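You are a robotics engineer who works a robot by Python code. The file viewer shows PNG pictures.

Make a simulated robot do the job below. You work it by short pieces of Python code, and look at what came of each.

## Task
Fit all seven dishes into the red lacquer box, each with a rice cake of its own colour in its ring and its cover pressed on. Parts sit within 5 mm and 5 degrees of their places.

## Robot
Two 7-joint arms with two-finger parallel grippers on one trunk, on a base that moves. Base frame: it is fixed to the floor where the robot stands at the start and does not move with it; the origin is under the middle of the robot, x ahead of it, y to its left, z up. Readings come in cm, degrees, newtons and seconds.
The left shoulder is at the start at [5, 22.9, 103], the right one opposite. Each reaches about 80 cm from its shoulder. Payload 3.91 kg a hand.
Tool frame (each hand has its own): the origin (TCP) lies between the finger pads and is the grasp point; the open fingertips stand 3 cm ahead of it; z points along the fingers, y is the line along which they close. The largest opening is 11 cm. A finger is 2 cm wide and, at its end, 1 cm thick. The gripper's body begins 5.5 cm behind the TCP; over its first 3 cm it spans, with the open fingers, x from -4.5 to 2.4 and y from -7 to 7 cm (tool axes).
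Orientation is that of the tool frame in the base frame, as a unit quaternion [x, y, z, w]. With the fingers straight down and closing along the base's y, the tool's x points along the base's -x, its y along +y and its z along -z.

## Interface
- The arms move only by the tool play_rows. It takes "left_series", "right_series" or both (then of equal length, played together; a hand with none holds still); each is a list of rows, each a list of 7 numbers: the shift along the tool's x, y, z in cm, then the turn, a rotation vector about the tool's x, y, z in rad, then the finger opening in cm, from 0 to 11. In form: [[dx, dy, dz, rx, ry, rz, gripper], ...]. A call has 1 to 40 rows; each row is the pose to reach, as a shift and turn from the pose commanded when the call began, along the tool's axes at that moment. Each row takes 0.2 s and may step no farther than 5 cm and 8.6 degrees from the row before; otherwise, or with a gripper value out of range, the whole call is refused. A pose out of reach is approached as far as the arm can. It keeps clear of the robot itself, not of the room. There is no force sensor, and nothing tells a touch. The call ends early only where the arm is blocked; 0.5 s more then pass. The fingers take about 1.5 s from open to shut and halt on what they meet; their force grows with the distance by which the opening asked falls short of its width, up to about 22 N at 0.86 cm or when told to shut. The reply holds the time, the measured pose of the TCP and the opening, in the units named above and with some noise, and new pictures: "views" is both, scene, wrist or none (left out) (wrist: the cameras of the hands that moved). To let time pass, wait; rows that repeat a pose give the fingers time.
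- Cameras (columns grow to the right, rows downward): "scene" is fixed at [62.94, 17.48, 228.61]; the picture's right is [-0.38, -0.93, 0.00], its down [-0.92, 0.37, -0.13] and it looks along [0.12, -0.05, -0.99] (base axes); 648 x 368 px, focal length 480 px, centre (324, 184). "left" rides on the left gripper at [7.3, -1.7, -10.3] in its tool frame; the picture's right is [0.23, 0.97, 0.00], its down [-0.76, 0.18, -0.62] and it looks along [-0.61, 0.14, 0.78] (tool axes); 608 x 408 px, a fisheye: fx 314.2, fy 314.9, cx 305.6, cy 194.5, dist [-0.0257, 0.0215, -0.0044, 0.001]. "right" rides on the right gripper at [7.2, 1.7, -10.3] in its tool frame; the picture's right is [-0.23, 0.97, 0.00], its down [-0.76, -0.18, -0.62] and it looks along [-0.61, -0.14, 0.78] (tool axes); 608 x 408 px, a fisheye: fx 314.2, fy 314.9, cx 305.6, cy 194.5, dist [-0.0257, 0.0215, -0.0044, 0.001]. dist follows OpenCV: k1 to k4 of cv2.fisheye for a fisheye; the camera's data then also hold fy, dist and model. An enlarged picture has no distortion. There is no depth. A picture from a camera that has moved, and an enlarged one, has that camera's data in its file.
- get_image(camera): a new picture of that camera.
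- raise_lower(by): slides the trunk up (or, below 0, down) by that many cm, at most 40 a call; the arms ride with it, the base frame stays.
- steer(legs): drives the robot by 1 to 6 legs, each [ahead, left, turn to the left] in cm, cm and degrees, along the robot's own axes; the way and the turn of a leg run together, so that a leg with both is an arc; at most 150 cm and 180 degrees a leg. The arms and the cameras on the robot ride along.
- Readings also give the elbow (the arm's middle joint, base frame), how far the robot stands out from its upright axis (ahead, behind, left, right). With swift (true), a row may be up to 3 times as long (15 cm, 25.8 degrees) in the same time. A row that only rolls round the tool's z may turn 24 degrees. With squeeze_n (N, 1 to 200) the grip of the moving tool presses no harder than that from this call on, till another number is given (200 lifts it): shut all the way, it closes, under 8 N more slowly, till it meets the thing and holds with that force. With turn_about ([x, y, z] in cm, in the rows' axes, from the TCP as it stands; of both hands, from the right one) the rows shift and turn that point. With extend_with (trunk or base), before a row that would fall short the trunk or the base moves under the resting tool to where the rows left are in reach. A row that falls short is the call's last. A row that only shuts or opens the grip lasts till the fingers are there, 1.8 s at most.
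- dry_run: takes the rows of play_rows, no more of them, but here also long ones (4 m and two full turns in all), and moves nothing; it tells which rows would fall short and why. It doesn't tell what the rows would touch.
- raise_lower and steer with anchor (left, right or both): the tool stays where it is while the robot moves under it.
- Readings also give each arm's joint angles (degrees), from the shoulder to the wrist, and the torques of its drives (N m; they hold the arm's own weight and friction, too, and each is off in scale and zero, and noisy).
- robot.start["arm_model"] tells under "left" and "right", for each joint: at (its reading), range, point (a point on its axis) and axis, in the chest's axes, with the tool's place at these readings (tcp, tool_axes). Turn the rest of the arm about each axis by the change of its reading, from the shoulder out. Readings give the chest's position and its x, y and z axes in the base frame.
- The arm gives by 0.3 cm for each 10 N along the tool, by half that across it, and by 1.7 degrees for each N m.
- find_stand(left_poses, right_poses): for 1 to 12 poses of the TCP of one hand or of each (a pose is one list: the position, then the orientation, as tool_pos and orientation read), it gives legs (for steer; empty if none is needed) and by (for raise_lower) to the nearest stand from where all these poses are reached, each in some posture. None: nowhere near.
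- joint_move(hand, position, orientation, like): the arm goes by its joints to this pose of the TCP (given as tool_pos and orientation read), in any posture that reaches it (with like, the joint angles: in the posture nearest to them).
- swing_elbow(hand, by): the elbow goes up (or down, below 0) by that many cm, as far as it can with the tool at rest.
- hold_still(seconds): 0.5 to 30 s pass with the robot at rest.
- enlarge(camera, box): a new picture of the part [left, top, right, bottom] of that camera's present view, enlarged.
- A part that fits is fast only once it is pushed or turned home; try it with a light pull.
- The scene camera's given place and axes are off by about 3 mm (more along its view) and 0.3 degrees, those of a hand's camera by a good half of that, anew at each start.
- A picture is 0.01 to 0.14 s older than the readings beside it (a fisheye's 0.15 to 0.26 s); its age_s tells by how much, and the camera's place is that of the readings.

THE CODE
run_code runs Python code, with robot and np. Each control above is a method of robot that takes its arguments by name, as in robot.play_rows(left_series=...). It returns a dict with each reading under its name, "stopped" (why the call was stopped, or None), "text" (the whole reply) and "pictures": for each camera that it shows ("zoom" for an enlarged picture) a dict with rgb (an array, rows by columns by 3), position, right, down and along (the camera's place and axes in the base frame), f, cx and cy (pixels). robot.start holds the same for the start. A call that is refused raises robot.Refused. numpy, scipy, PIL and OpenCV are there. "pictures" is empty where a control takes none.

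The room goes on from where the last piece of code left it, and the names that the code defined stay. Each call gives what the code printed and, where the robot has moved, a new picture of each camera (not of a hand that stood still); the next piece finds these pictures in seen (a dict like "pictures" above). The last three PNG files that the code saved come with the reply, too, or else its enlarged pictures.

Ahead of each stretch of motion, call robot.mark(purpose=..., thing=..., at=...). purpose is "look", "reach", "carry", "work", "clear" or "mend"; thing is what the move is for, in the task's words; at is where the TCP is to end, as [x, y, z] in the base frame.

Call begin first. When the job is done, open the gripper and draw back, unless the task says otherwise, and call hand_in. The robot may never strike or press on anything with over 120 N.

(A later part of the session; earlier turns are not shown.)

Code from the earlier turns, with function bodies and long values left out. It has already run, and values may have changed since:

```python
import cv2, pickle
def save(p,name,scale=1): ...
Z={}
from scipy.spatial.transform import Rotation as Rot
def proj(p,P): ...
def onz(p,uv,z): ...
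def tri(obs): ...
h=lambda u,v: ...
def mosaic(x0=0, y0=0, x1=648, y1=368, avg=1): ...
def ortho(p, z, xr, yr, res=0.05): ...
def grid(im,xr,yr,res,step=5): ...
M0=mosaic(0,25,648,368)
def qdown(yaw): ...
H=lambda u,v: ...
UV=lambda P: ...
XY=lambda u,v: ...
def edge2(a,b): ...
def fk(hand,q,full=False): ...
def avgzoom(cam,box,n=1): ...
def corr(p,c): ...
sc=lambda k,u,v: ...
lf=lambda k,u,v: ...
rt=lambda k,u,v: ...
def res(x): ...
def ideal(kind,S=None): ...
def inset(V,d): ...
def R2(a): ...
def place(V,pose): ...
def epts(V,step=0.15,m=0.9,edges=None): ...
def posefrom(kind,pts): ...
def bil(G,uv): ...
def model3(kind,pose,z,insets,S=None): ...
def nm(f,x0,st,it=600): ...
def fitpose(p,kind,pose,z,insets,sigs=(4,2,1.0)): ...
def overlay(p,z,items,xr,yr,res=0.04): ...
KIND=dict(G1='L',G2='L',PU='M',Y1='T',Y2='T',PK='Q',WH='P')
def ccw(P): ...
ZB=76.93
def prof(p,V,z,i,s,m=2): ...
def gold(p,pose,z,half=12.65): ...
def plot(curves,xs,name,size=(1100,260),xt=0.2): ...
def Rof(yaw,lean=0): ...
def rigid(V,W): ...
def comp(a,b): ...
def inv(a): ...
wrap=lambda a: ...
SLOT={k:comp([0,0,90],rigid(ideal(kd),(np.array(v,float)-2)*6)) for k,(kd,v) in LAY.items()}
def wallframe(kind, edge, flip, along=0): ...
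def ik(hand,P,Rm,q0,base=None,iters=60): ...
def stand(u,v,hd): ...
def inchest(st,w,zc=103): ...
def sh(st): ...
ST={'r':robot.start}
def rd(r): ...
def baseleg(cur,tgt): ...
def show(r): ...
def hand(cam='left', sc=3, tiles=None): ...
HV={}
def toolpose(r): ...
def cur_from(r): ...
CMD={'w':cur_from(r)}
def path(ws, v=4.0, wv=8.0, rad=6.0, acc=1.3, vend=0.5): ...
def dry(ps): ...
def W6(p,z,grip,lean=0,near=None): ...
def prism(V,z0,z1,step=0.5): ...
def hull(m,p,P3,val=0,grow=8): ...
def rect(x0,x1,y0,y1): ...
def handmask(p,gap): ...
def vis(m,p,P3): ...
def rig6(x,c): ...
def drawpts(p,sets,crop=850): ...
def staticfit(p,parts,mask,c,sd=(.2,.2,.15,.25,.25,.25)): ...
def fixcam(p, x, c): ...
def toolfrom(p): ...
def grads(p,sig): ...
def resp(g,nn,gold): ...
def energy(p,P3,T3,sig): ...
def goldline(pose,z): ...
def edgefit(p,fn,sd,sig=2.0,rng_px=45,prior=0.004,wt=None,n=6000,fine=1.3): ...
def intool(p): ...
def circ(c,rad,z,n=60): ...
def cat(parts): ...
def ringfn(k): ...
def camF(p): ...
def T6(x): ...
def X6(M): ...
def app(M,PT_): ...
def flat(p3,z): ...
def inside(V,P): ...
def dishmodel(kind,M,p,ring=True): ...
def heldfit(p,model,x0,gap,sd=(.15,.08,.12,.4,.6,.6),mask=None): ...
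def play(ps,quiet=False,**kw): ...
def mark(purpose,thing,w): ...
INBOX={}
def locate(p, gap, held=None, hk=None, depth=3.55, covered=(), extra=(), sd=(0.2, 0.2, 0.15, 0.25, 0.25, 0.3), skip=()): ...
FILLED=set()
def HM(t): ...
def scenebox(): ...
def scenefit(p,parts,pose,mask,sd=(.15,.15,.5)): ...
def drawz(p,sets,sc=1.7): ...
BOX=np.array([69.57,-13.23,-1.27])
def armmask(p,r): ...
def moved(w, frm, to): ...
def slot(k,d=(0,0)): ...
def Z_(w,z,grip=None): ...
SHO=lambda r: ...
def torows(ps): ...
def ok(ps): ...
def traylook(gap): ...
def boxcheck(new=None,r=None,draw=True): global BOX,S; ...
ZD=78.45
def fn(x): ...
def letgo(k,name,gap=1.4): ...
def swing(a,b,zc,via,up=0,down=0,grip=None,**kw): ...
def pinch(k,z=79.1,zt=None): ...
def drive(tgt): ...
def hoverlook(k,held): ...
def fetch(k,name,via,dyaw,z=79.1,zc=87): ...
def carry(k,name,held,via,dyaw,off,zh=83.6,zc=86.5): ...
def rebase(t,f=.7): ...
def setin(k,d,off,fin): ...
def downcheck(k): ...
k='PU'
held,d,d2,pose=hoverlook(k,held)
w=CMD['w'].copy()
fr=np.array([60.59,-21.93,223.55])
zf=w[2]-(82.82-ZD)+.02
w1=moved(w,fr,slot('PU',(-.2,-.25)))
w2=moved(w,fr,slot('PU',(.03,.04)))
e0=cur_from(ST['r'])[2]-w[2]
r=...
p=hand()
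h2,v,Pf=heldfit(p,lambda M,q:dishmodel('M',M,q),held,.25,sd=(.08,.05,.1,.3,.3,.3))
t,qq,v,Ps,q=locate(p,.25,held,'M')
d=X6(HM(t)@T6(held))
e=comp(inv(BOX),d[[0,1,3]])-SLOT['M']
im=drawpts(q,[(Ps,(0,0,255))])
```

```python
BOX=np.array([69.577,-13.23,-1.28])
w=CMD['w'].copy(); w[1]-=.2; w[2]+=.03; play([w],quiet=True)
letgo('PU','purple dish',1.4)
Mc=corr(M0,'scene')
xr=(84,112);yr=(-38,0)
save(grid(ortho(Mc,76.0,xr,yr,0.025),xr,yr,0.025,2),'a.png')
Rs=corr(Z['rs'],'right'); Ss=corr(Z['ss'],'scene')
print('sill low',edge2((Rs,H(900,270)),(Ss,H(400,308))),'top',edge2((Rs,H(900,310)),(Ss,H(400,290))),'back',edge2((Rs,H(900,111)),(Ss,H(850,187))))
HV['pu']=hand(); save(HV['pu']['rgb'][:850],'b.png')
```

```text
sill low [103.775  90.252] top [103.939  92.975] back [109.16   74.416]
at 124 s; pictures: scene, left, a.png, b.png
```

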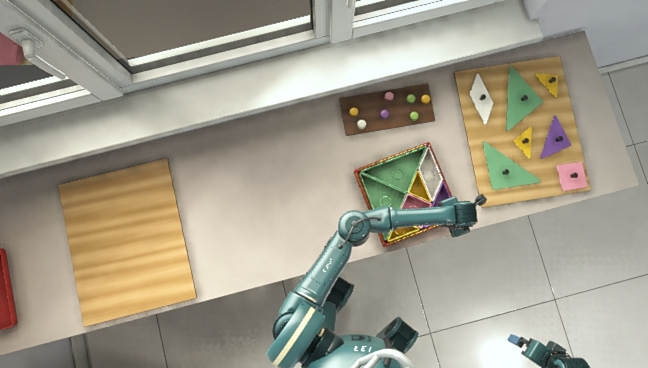

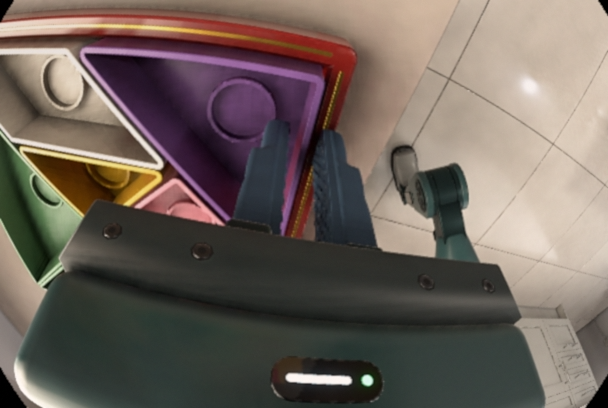

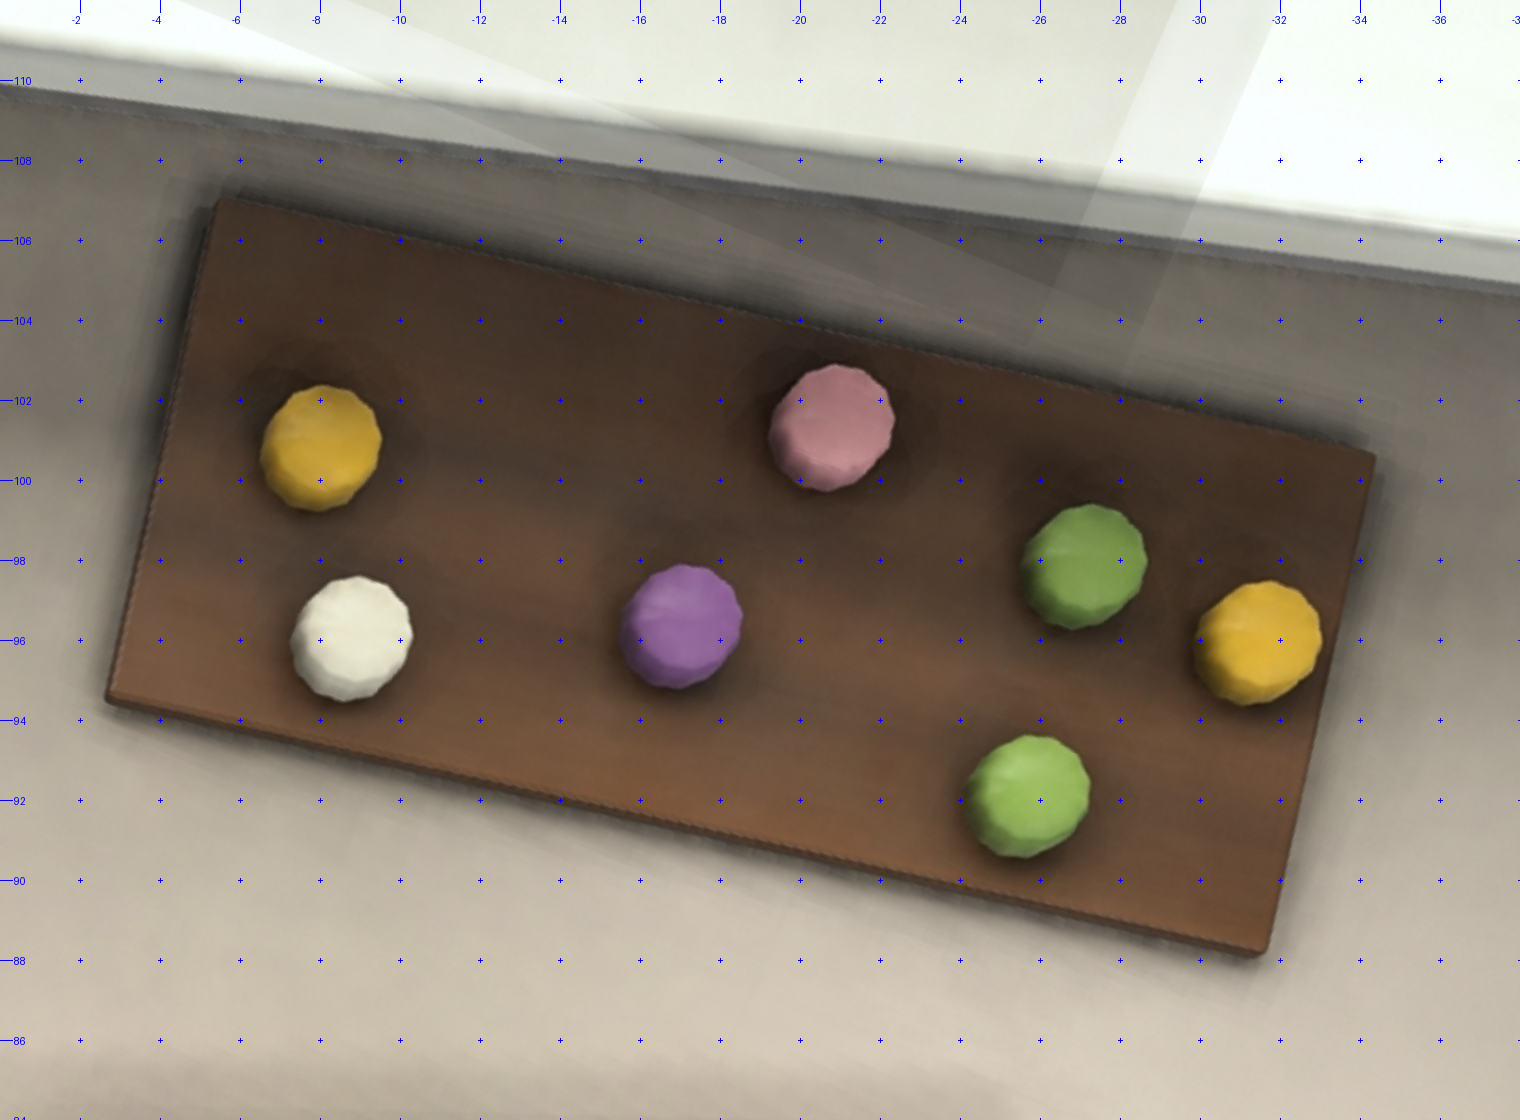

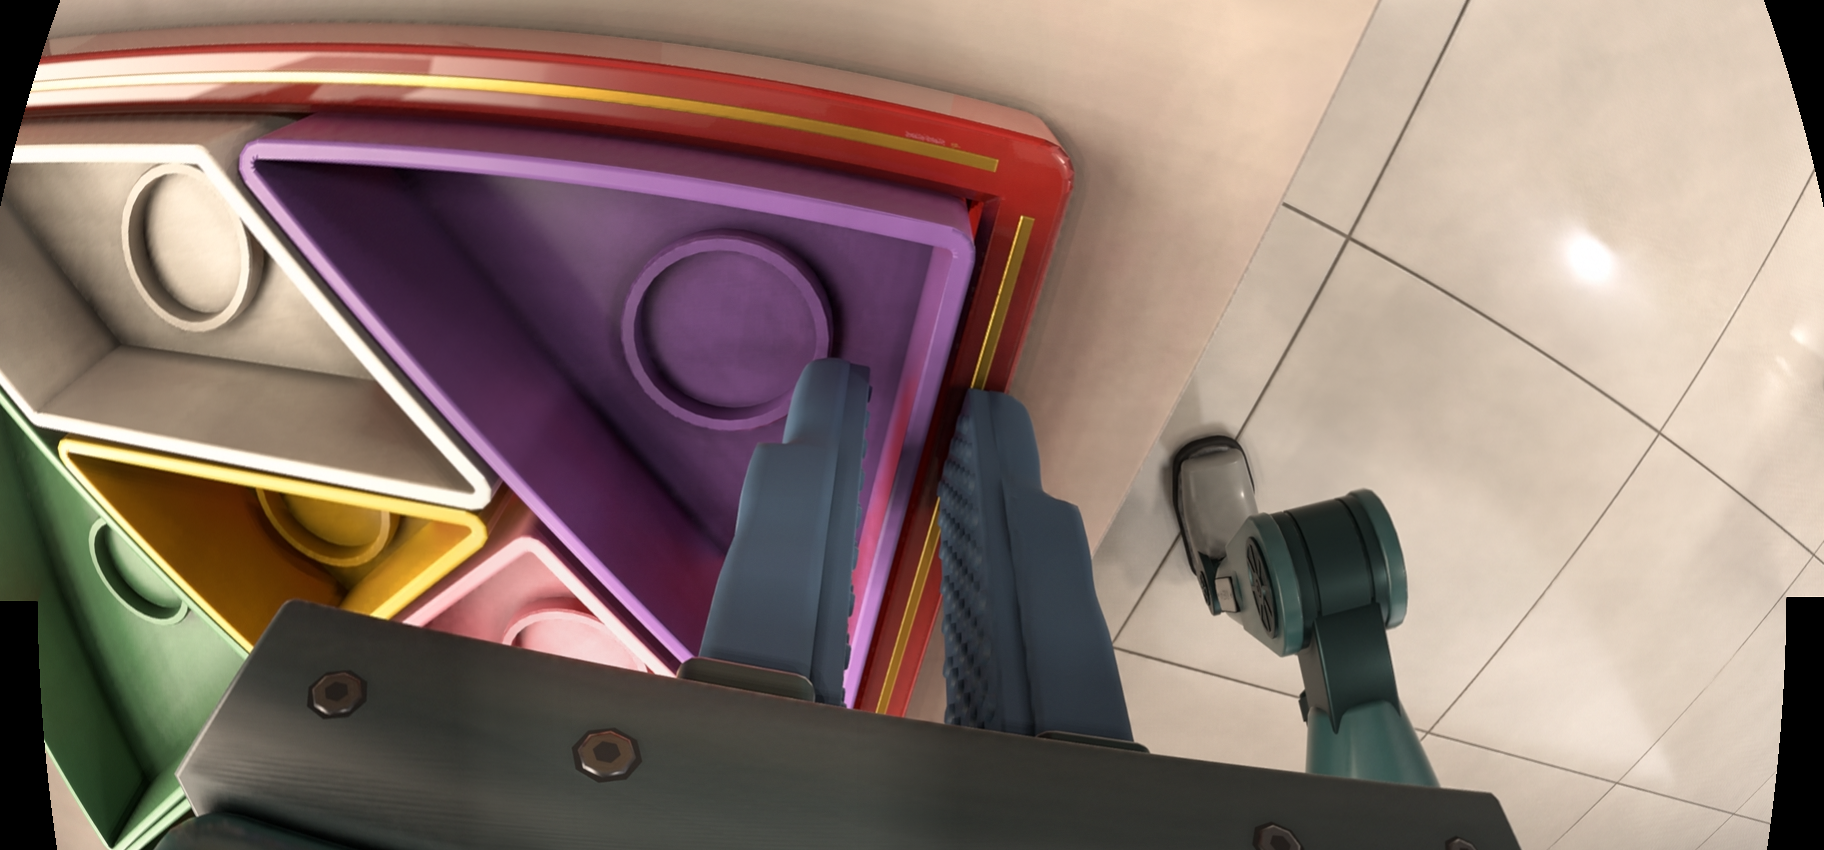

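```python
CK=dict(R=1.42,h=2.0,r=.45)
def cakesurf(R=None,h=None,rr=None):
    R=R or CK['R'];h=h or CK['h'];rr=rr or CK['r']
    a=np.linspace(0,np.pi/2,6); pr=np.vstack([np.c_[R-rr+rr*np.sin(a),-h/2+rr-rr*np.cos(a)],np.c_[R-rr+rr*np.cos(a),h/2-rr+rr*np.sin(a)]])
    t=np.linspace(0,2*np.pi,72,endpoint=False)
    return np.vstack([np.c_[r_*np.cos(t),r_*np.sin(t),np.full(72,z)] for r_,z in pr])
def silh(p,P,n=100):
    c=P.mean(0); d=c-p['position']; d/=np.linalg.norm(d); e1=np.cross(d,[.3,.9,.1]); e1/=np.linalg.norm(e1); e2=np.cross(d,e1)
    Q=P-p['position']; uv=np.c_[Q@e1,Q@e2]/(Q@d)[:,None]
    idx=cv2.convexHull((uv*1000).astype(np.float32),returnPoints=False)[:,0]; C=P[np.r_[idx,idx[0]]]; U=uv[np.r_[idx,idx[0]]]
    s=np.r_[0,np.cumsum(np.linalg.norm(np.diff(U,axis=0),axis=1))]; t=np.linspace(0,s[-1],n,endpoint=False)
    X=np.array([np.interp(t,s,C[:,j]) for j in range(3)]).T; T=np.roll(X,-1,0)-np.roll(X,1,0); return X,T/np.linalg.norm(T,axis=1)[:,None]
CAKE=dict(Ya=(100.8,-8.03),WH=(96.05,-8.8),PK=(101.33,-20.78),PU=(96.35,-17.03),Ga=(97.85,-27.1),Gb=(92.1,-25.68),Yb=(95.93,-31.45))
Rc=corr(Z['rcake'],'right'); Rc['_g']={}
for k,uv in dict(PU=(786,430),PK=(753,548),Gb=(363,578)).items():
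    print(k,tri([(Mc,proj(Mc,np.r_[CAKE[k],76])[0]),(Rc,H(*uv))]))
def cfit(y,k):
    P=cakesurf(*y[3:6])+y[:3]
    return -(energy(Mc,*silh(Mc,P),1.0).mean()+energy(Rc,*silh(Rc,P+[0,y[6],0]),1.5).mean())
sets=[]
for k in ('PU','Gb'):
    X=tri([(Mc,proj(Mc,np.r_[CAKE[k],76])[0]),(Rc,H(*dict(PU=(786,430),Gb=(363,578))[k]))])[0]; X=onz(Mc,proj(Mc,np.r_[CAKE[k],76]),X[2])[0]
    y=np.r_[X,1.42,2.0,.45,0]
    for _ in range(3): y,f=nm(lambda y:cfit(y,k),y,[.03,.03,.08,.03,.1,.1,.1])
    print(k,y,f); sets.append((silh(Rc,cakesurf(*y[3:6])+y[:3]+[0,y[6],0])[0],(255,0,0)))
save(drawz(Rc,sets,2),'a.png')
```

```text
PU (array([ 96.281, -16.708,  76.373]), [0.2333526175957506, 0.23335261759576137])
PK (array([101.252, -20.469,  76.374]), [0.21341731961870286, 0.21341731961869903])
Gb (array([ 92.062, -25.391,  76.347]), [0.18855098485760508, 0.18855098485760416])
PU [ 96.238 -16.911  76.415   1.385   1.953   0.39    0.409] -10.29294033634274
Gb [ 91.994 -25.539  76.471   1.401   2.002   0.538   0.358] -10.544430398827345
at 124 s; pictures: a.png
```

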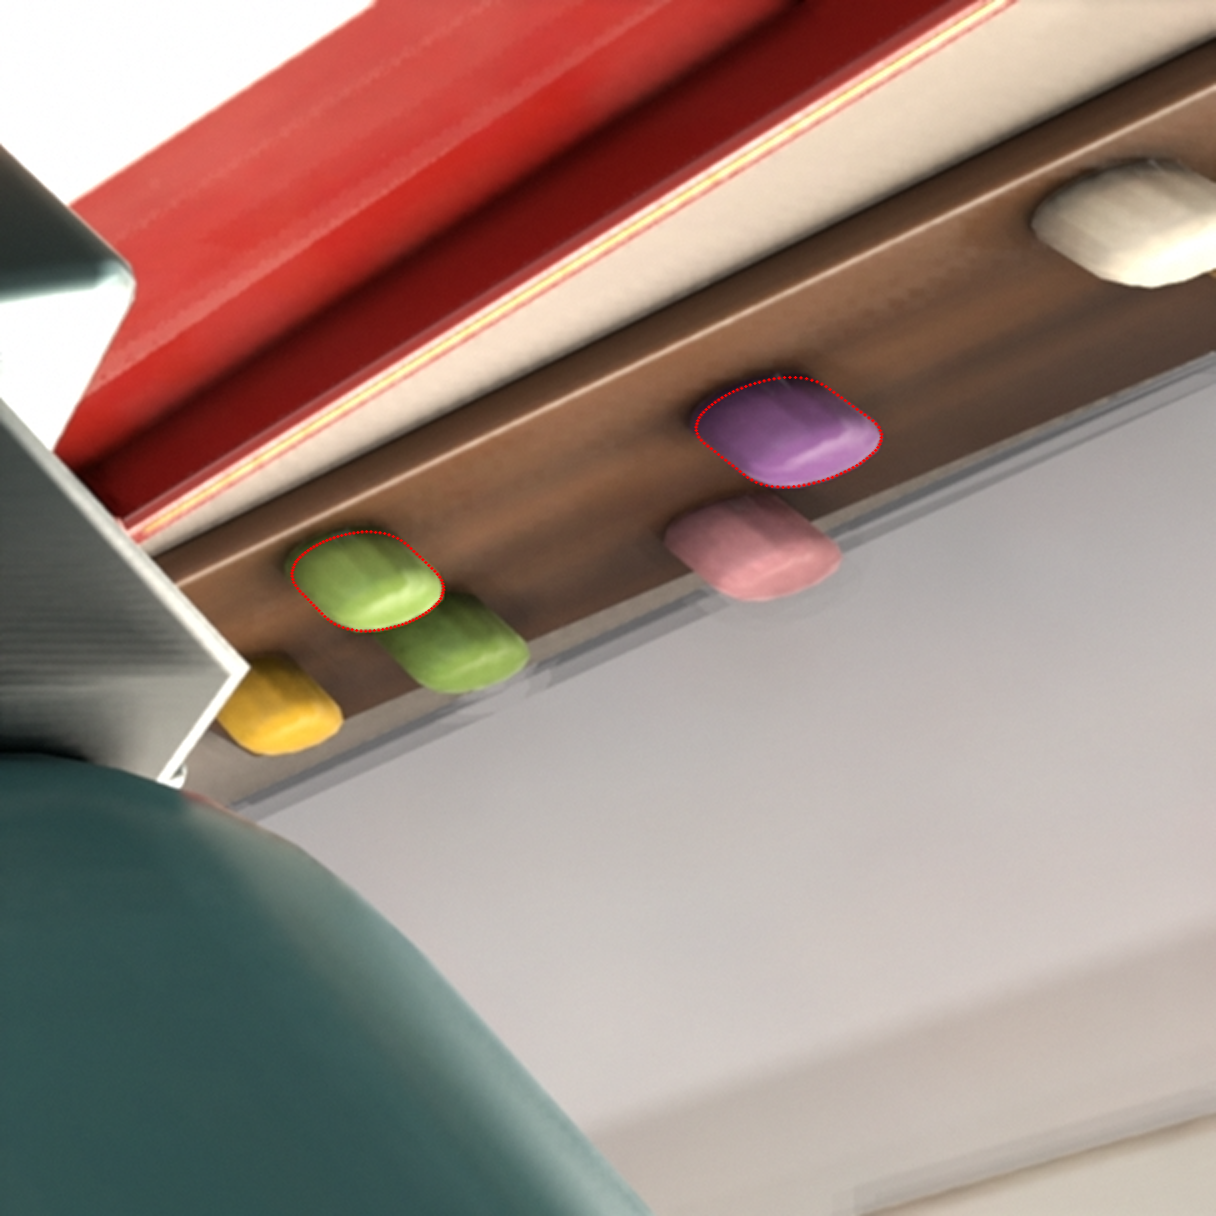

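```python
CK.update(R=1.41,h=2.1,r=.48); ZC=76.35
for k,v in CAKE.items(): CAKE[k]=onz(Mc,proj(Mc,np.r_[v,76]),ZC)[0][:2]
print({k:UV(v).round(1) for k,v in CAKE.items()})
w=CMD['w'].copy(); tgt=np.r_[CAKE['WH'],78.9,0,0,4.2]
mark('clear','purple dish',Z_(w,85.5))
play(path([Z_(w,85.5,2.0)],v=3,acc=1.0),quiet=True)
mark('reach','white rice cake',tgt)
r=drive(stand(22.2,7.2,-49.6))
w=CMD['w'].copy()
ps=path([Z_(tgt,85)-[2,1,0,0,0,0],Z_(tgt,82),tgt],rad=[10,2],v=4.6,acc=1.1); print(ps.round(1)[-8:])
assert ok(ps); r=play(ps)
boxcheck(); p=HV['w']=hand(); save(p['rgb'][:900],'b.png')
```

```text
{'Ya': array([100.9,   5.1]), 'WH': array([96.3,  3.7]), 'PK': array([103.1,  -7.4]), 'PU': array([97.7, -4.4]), 'Ga': array([100.4, -14.1]), 'Gb': array([ 94.6, -13.5]), 'Yb': array([ 99.1, -18.7])}
leg [ 16.  -13.8  -0. ] {}
t 127.2 stopped None tcp [ 54.92 -41.85  85.61] yaw/lean/roll [88.7  -0.24 -0.08] gap 1.92 
 q [85.8, 5.8, -78.1, 59.0, -99.8, 97.3, 17.6] elbow [63.21, -12.98, 101.08] base [23.14, 4.0, -57.0] uv [22.43  6.96] chest z 102.97
 predicted [ 55.076 -42.181  88.744] read [ 54.92  -41.85   88.703]
[[ 83.  -18.8  85.1  24.9   0.    3.6]
 [ 86.5 -15.9  85.1  16.9   0.    3.8]
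 [ 90.1 -13.   84.9   9.    0.    4. ]
 [ 93.2 -10.5  84.4   2.6   0.    4.1]
 [ 95.3  -9.1  82.9   0.    0.    4.2]
 [ 95.9  -8.8  80.8   0.    0.    4.2]
 [ 96.   -8.7  79.4   0.    0.    4.2]
 [ 96.   -8.7  78.9   0.    0.    4.2]]
t 130.9 stopped None tcp [96.09 -8.74 79.02] yaw/lean/roll [ 0.    0.34 -0.23] gap 4.21 
 q [76.1, 62.3, -76.4, 57.6, -96.2, 87.3, -128.4] elbow [75.68, 13.46, 99.47] base [23.14, 3.95, -57.0] uv [22.43  6.91] chest z 102.97
 cmd [95.97 -8.74 78.9   0.    0.    4.2 ] err [0.12 0.   0.12]
box [ 69.586 -13.231  -1.262] 4.5 1.0
G2 [ 69.815  -6.132 268.568] off slot [ 0.07  0.07 -0.17] 5.8 1.0
Y2 [60.177 -6.939 -1.124] off slot [-0.03  0.08  0.14] 7.1 1.0
G1 [ 76.626 -13.376 178.878] off slot [0.01 0.01 0.14] 6.0 1.0
WH [ 72.425 -22.344  88.359] off slot [ 0.04 -0.05 -0.38] 6.8 1.0
Y1 [ 69.659 -16.773  89.052] off slot [ 0.15 -0.02  0.31] 6.4 1.0
PK [ 63.713 -13.064  43.612] off slot [ 0.12  0.04 -0.13] 6.7 1.0
PU [ 60.948 -21.657 223.694] off slot [ 0.03 -0.13 -0.04] 6.5 1.0
at 131 s; pictures: scene, right, left, a.png, b.png
```

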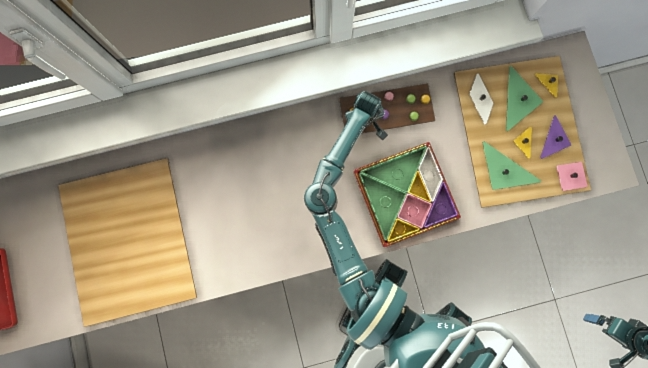

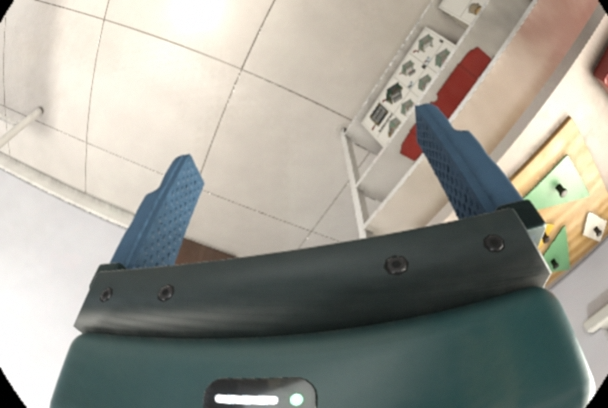

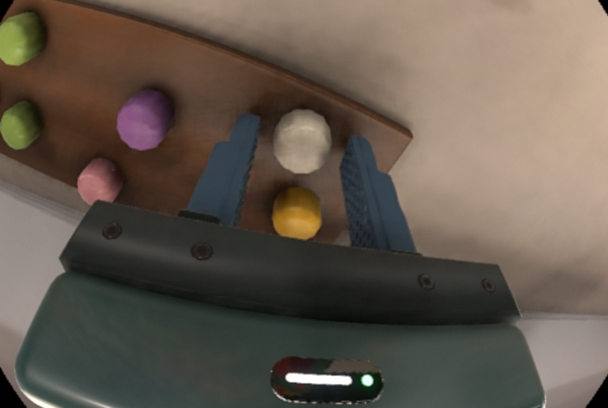

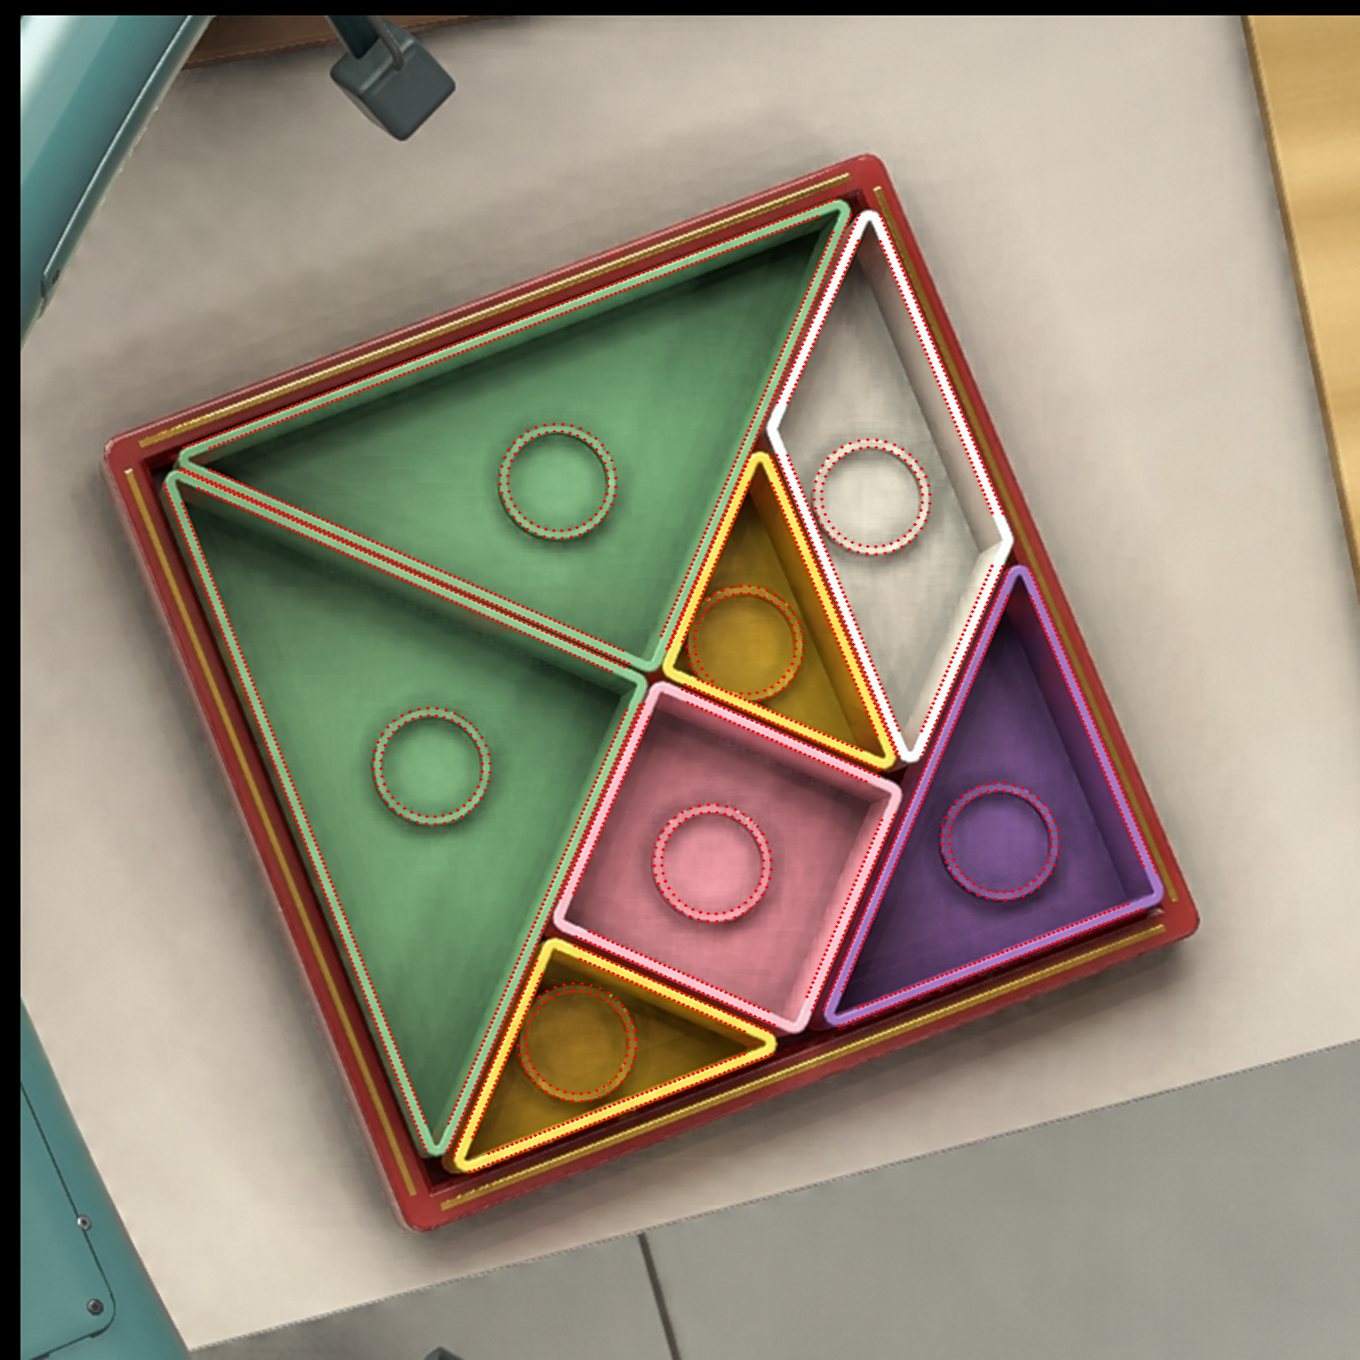

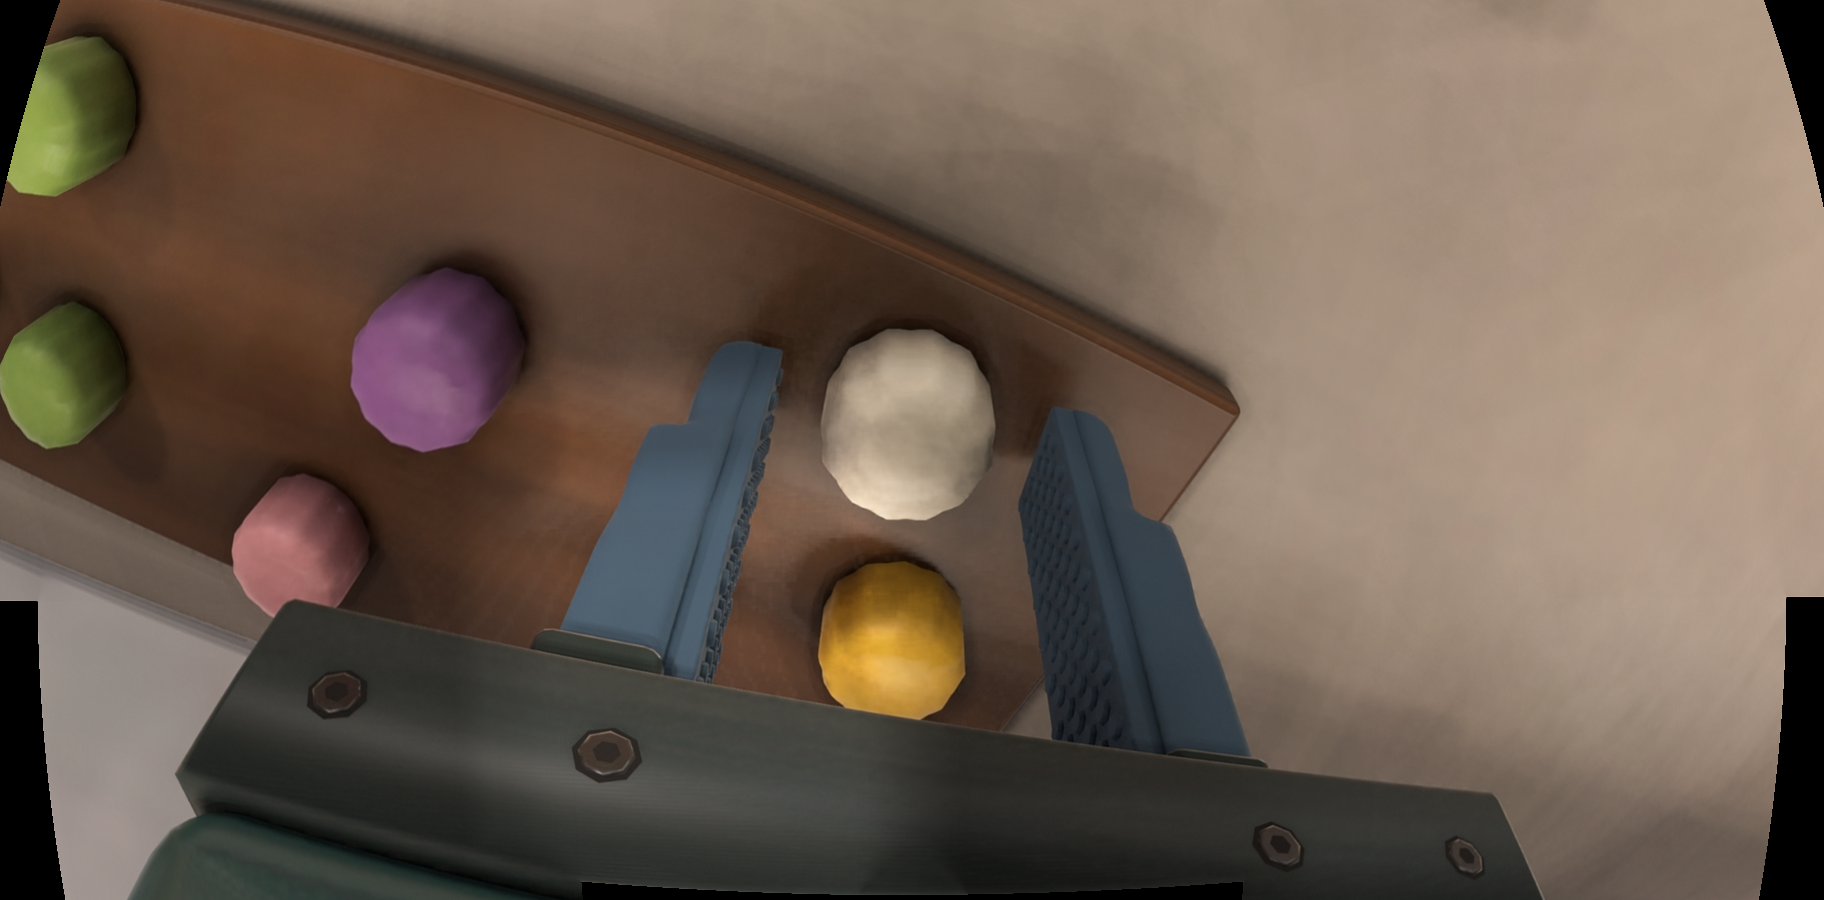

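```python
for k in CAKE:
    P,T=silh(Mc,cakesurf()+np.r_[CAKE[k],ZC]); x,v,bg=edgefit(Mc,lambda x:(P+[x[0],x[1],0],T),[.05,.05],sig=1,fine=1,rng_px=10,n=1000); CAKE[k]=CAKE[k]+x; print(k,CAKE[k],x.round(2))
q=corr(p,'left'); m=handmask(p,4.2); c=np.r_[CMD['w'][:2],ZC]
def cakelook(p,gap,keys=None,sd=(.2,.2,.2,.2,.2,.2)):
    q=corr(p,'left'); m=handmask(p,gap); c=np.r_[CMD['w'][:2],ZC]
    x,v,bg,Pf=staticfit(q,[silh(q,cakesurf()+np.r_[CAKE[k],ZC]) for k in (keys or CAKE)],m,c,sd); return x,v,Pf,q,c
x,v,Pf,q,c=cakelook(p,4.2); print(x,v,toolfrom(fixcam(q,x,c)),toolfrom(q))
def f(y):
    qq=fixcam(q,y[:6],c); P,T=cat([silh(qq,cakesurf(*y[6:9])+np.r_[CAKE[k],ZC]) for k in CAKE]); o=vis(m,qq,P)
    return -energy(qq,P[o],T[o],2.0).mean()+.004*((y[3:6]/.2)**2).sum()
y=np.r_[x,1.41,2.1,.48]
for _ in range(2): y,v=nm(f,y,[.03]*3+[.05]*3+[.02,.08,.08],500)
qq=fixcam(q,y[:6],c); print(y,v,toolfrom(qq))
save(drawpts(qq,[(silh(qq,cakesurf(*y[6:9])+np.r_[CAKE[k],ZC])[0],(255,0,0)) for k in CAKE]),'a.png')
print('board corner',tri([(qq,(1238,409)),(Mc,proj(Mc,[94.6,-2.72,76])[0])]))
```

```text
Ya [100.704  -7.953] [-0.01  0.02]
WH [95.951 -8.724] [-0.02  0.02]
PK [101.21  -20.693] [-0.03 -0.  ]
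PU [ 96.252 -16.919] [-0.02  0.03]
Ga [ 97.747 -26.967] [-0.02  0.03]
Gb [ 92.01  -25.555] [-0.02  0.03]
Yb [ 95.839 -31.321] [-0.02  0.02]
[ 0.148 -0.13  -0.527 -0.249  0.011 -0.094] 4.566151529286779 [95.921 -8.749 79.583 -0.045  0.154  0.152] [96.07  -8.865 79.055 -0.138  0.144 -0.097]
[ 0.123 -0.137 -0.497 -0.135  0.063 -0.006  1.396  2.316  0.625] -5.25522661060248 [95.943 -8.736 79.553 -0.132  0.206  0.038]
board corner (array([94.782, -2.83 , 75.2  ]), [0.016963654036123824, 0.016963654036149363])
at 131 s; pictures: a.png
```

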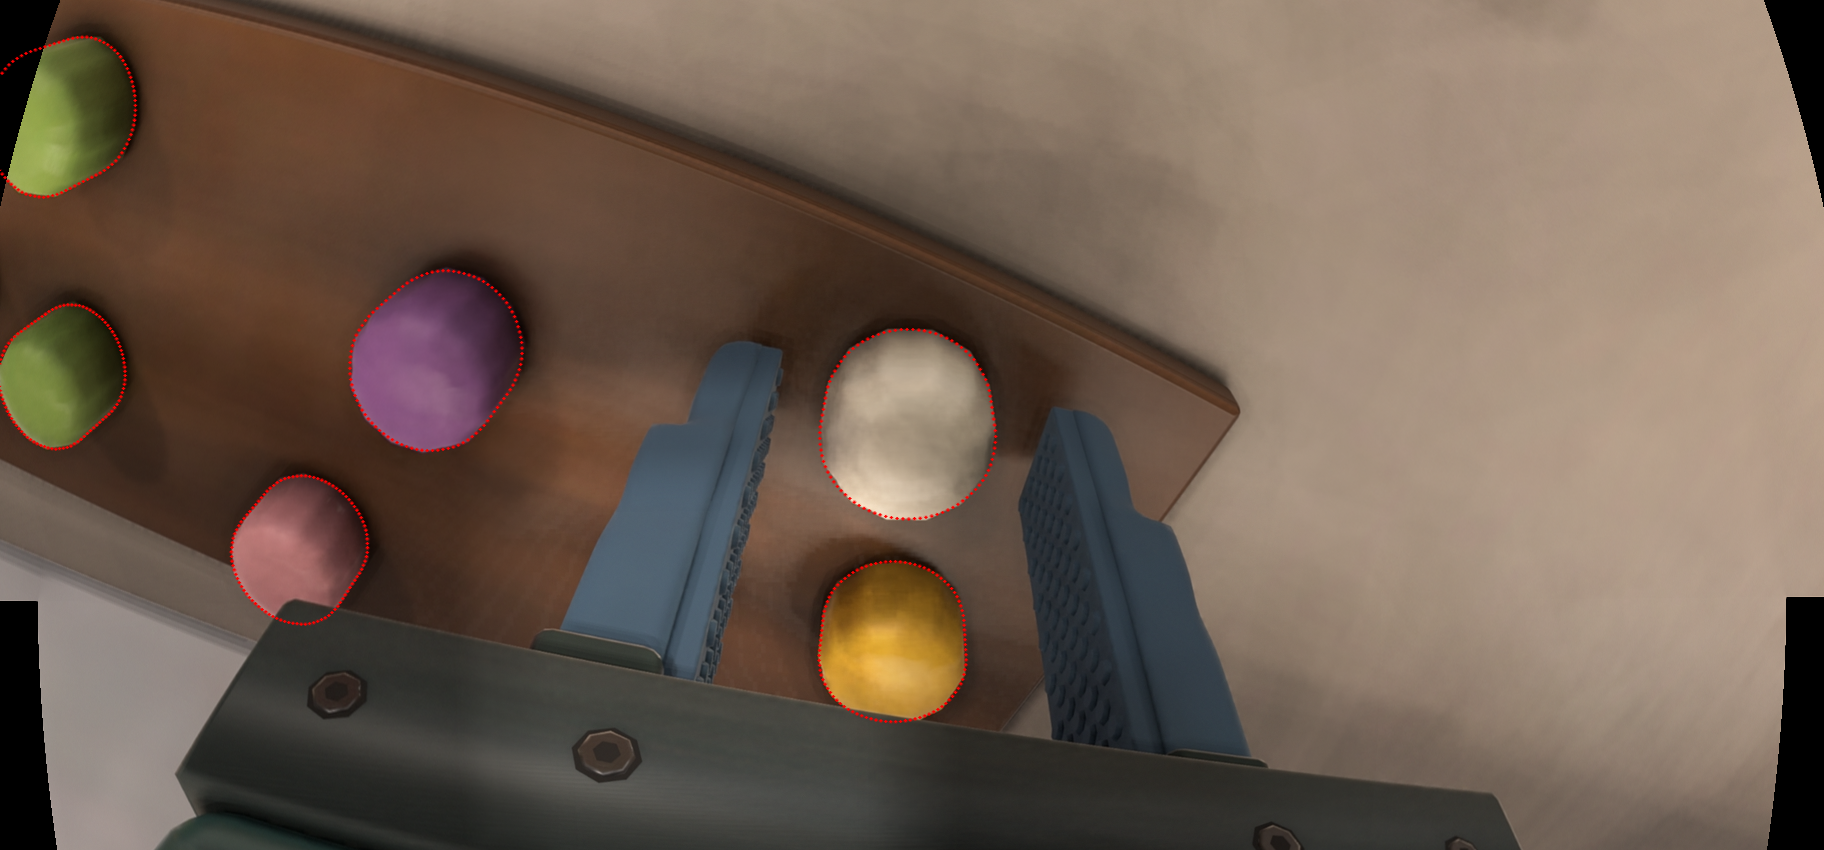

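```python
CK.update(R=1.40,h=2.3,r=.62)
for k in CAKE: CAKE[k]=onz(Mc,proj(Mc,np.r_[CAKE[k],ZC]),75.92)[0][:2]
ZC=75.92; ZSEAT=ZD-3.1+1.15
def cakeheld(p,c0,lean,gap,sd=(.15,.05,.03)):
    # centre of the held cake in the hand's frame
    q=camF(p); m=handmask(p,gap-.35); Rl=Rot.from_euler('y',lean,degrees=True).as_matrix(); c=np.array(c0,float)
    for _ in range(2):
        P,T=silh(q,cakesurf()@Rl.T+c); o=vis(m,q,P); P,T=P[o],T[o]
        x,v,bg=edgefit(q,lambda x:(P+x,T),sd,n=1500,fine=2.0,prior=.03); c=c+x; sd=np.array(sd)*[.4,1,.5]
    return c,v,P+x
def gripcake(c0,lean):
    w=CMD['w']; r=play([Z_(w,w[2],0)],squeeze_n=9); p=hand()
    c,v,Pf=cakeheld(p,c0,lean,r['left_finger_gap']); print('cake in hand',c,round(v,2),'planned',np.round(c0,2)); save(drawpts(camF(p),[(Pf,(255,0,0))]),'c.png'); return c
def wfor(centre,c,yaw,lean,grip):
    # command that puts the point c of the hand's frame at centre
    return np.r_[np.array(centre)-HM([0,0,0,yaw,lean,0])[:3,:3]@c,yaw,lean,grip]
def ringlook(k,c,lean,gap):
    p=hand(); c2,v,Pf=cakeheld(p,c,lean,gap,sd=(.05,.03,.02)); print('cake in hand now',c2,round(v,2)); c=(c+c2)/2
    q=corr(p,'left'); m=handmask(p,gap); hull(m,camF(p),cakesurf(1.5,2.5,.5)+c)
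    m2=m.copy()
    for j,ps_ in INBOX.items(): hull(m2,q,prism(place(ideal(KIND[j]),ps_),ZB-1,ZD),grow=12)
    G=goldline(BOX,ZB); o=vis(m2,q,G[0]); parts=[(G[0][o],G[1][o])]
    for j,ps_ in INBOX.items():
        M=T6(flat(ps_,ZD)); parts.append(app(M,dishmodel(KIND[j],M,q,ring=j not in FILLED)))
    cc=np.r_[CMD['w'][:2],ZD]; x,v,bg,Ps=staticfit(q,parts,m,cc); t=toolfrom(fixcam(q,x,cc)); X=(HM(t)@np.r_[c,1])[:3]
    print('tool',t,round(v,2),'cake',X,'off ring',X[:2]-INBOX[k][:2],'above seat',round(X[2]-ZSEAT,2))
    im=drawpts(q,[(Ps,(0,0,255))]); save(drawpts(dict(camF(p),rgb=im),[(Pf,(255,0,0))]),'b.png'); return c,X,t
w=CMD['w'].copy(); w[2]-=.5; w[0]+=.05; play([w],quiet=True)
c=gripcake([0,0,-2.7],0)
w=CMD['w'].copy(); hov=wfor(np.r_[INBOX['WH'][:2],ZSEAT+1.4-.15],c,88.4,0,0); print(hov)
ps=swing(w,hov,84.5,[],up=2.5,down=2.2,v=4,acc=1.0); print(ps.round(1))
```

```text
t 133.0 stopped None tcp [96.19 -8.77 78.51] yaw/lean/roll [-0.11  0.23 -0.46] gap 2.69 
 q [75.4, 62.1, -76.2, 57.0, -95.9, 86.5, -128.9] elbow [75.57, 13.54, 99.4] base [23.14, 3.95, -57.0] uv [22.43  6.91] chest z 102.97
 cmd [96.02 -8.74 78.4   0.    0.    0.  ] err [ 0.17 -0.03  0.11]
cake in hand [-0.107 -0.015 -2.638] 6.67 planned [ 0.   0.  -2.7]
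[ 72.413 -22.237  80.388  88.4     0.      0.   ]
[[ 96.   -8.7  79.    0.    0.    0. ]
 [ 96.   -8.7  80.5   0.    0.    0. ]
 [ 95.7  -8.9  82.8   1.2   0.    0. ]
 [ 94.   -9.9  84.4   7.7   0.    0. ]
 [ 92.  -11.1  84.5  15.1   0.    0. ]
 [ 90.  -12.2  84.5  22.6   0.    0. ]
 [ 88.  -13.3  84.5  30.1   0.    0. ]
 [ 86.  -14.5  84.5  37.5   0.    0. ]
 [ 84.  -15.6  84.5  45.    0.    0. ]
 [ 82.  -16.7  84.5  52.4   0.    0. ]
 [ 80.  -17.9  84.5  59.9   0.    0. ]
 [ 78.  -19.   84.5  67.3   0.    0. ]
 [ 76.  -20.2  84.5  74.8   0.    0. ]
 [ 74.2 -21.2  84.5  81.7   0.    0. ]
 [ 72.8 -22.   83.9  87.1   0.    0. ]
 [ 72.4 -22.2  82.1  88.4   0.    0. ]
 [ 72.4 -22.2  80.9  88.4   0.    0. ]
 [ 72.4 -22.2  80.4  88.4   0.    0. ]]
at 133 s; pictures: scene, left, c.png
```

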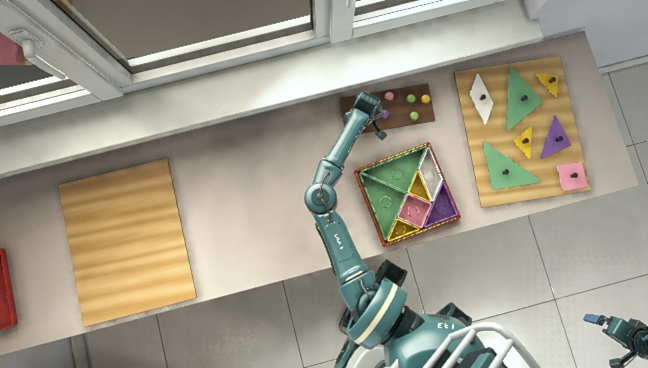

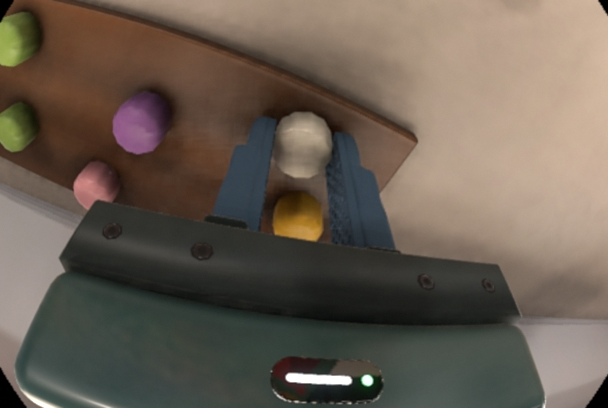

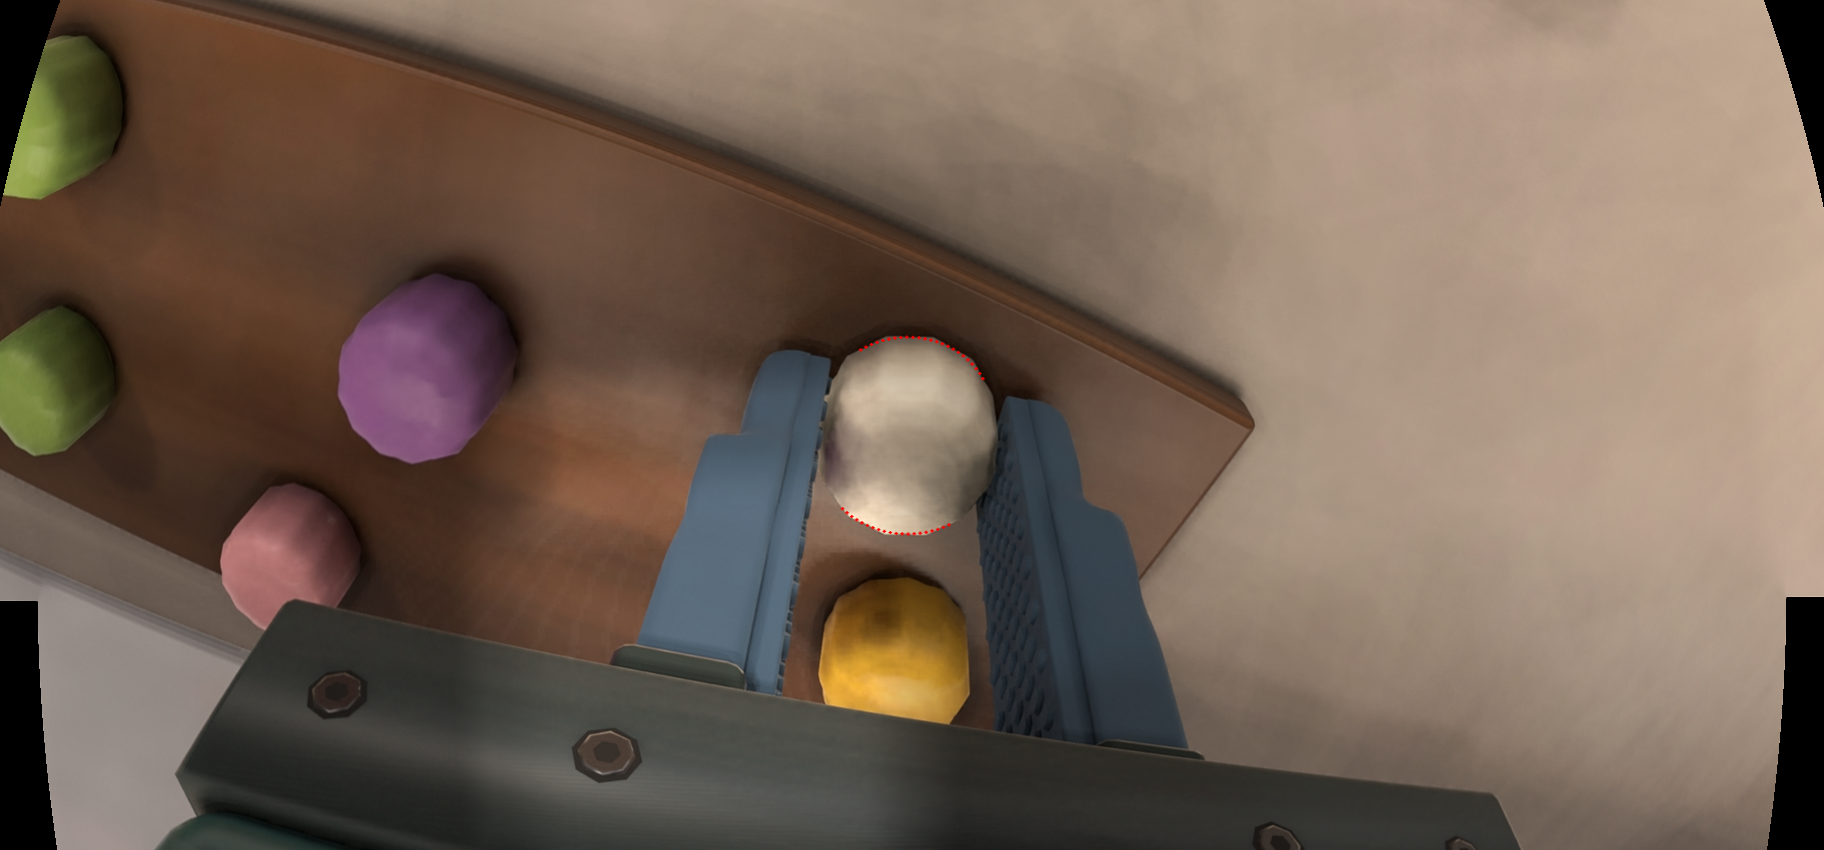

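```python
assert ok(ps); mark('carry','white rice cake',Z_(hov,79.1)); r=play(ps); del CAKE['WH']
c,X,t=ringlook('WH',c,0,r['left_finger_gap'])
```

```text
t 136.9 stopped None tcp [ 72.52 -22.25  80.4 ] yaw/lean/roll [88.06 -0.57  0.07] gap 2.69 
 q [76.9, 51.7, -77.8, 95.0, -97.9, 92.0, 7.4] elbow [75.72, 7.73, 98.46] base [23.14, 3.95, -57.0] uv [22.43  6.91] chest z 102.66
 cmd [ 72.41 -22.24  80.39  88.4    0.     0.  ] err [ 0.11 -0.01  0.01]
cake in hand now [-0.117 -0.009 -2.616] 5.82
tool [ 72.505 -22.367  80.66   88.141  -0.377   0.008] 5.78 cake [ 72.513 -22.497  78.034] off ring [ 0.088 -0.153] above seat 1.53
at 137 s; pictures: scene, left, b.png
```

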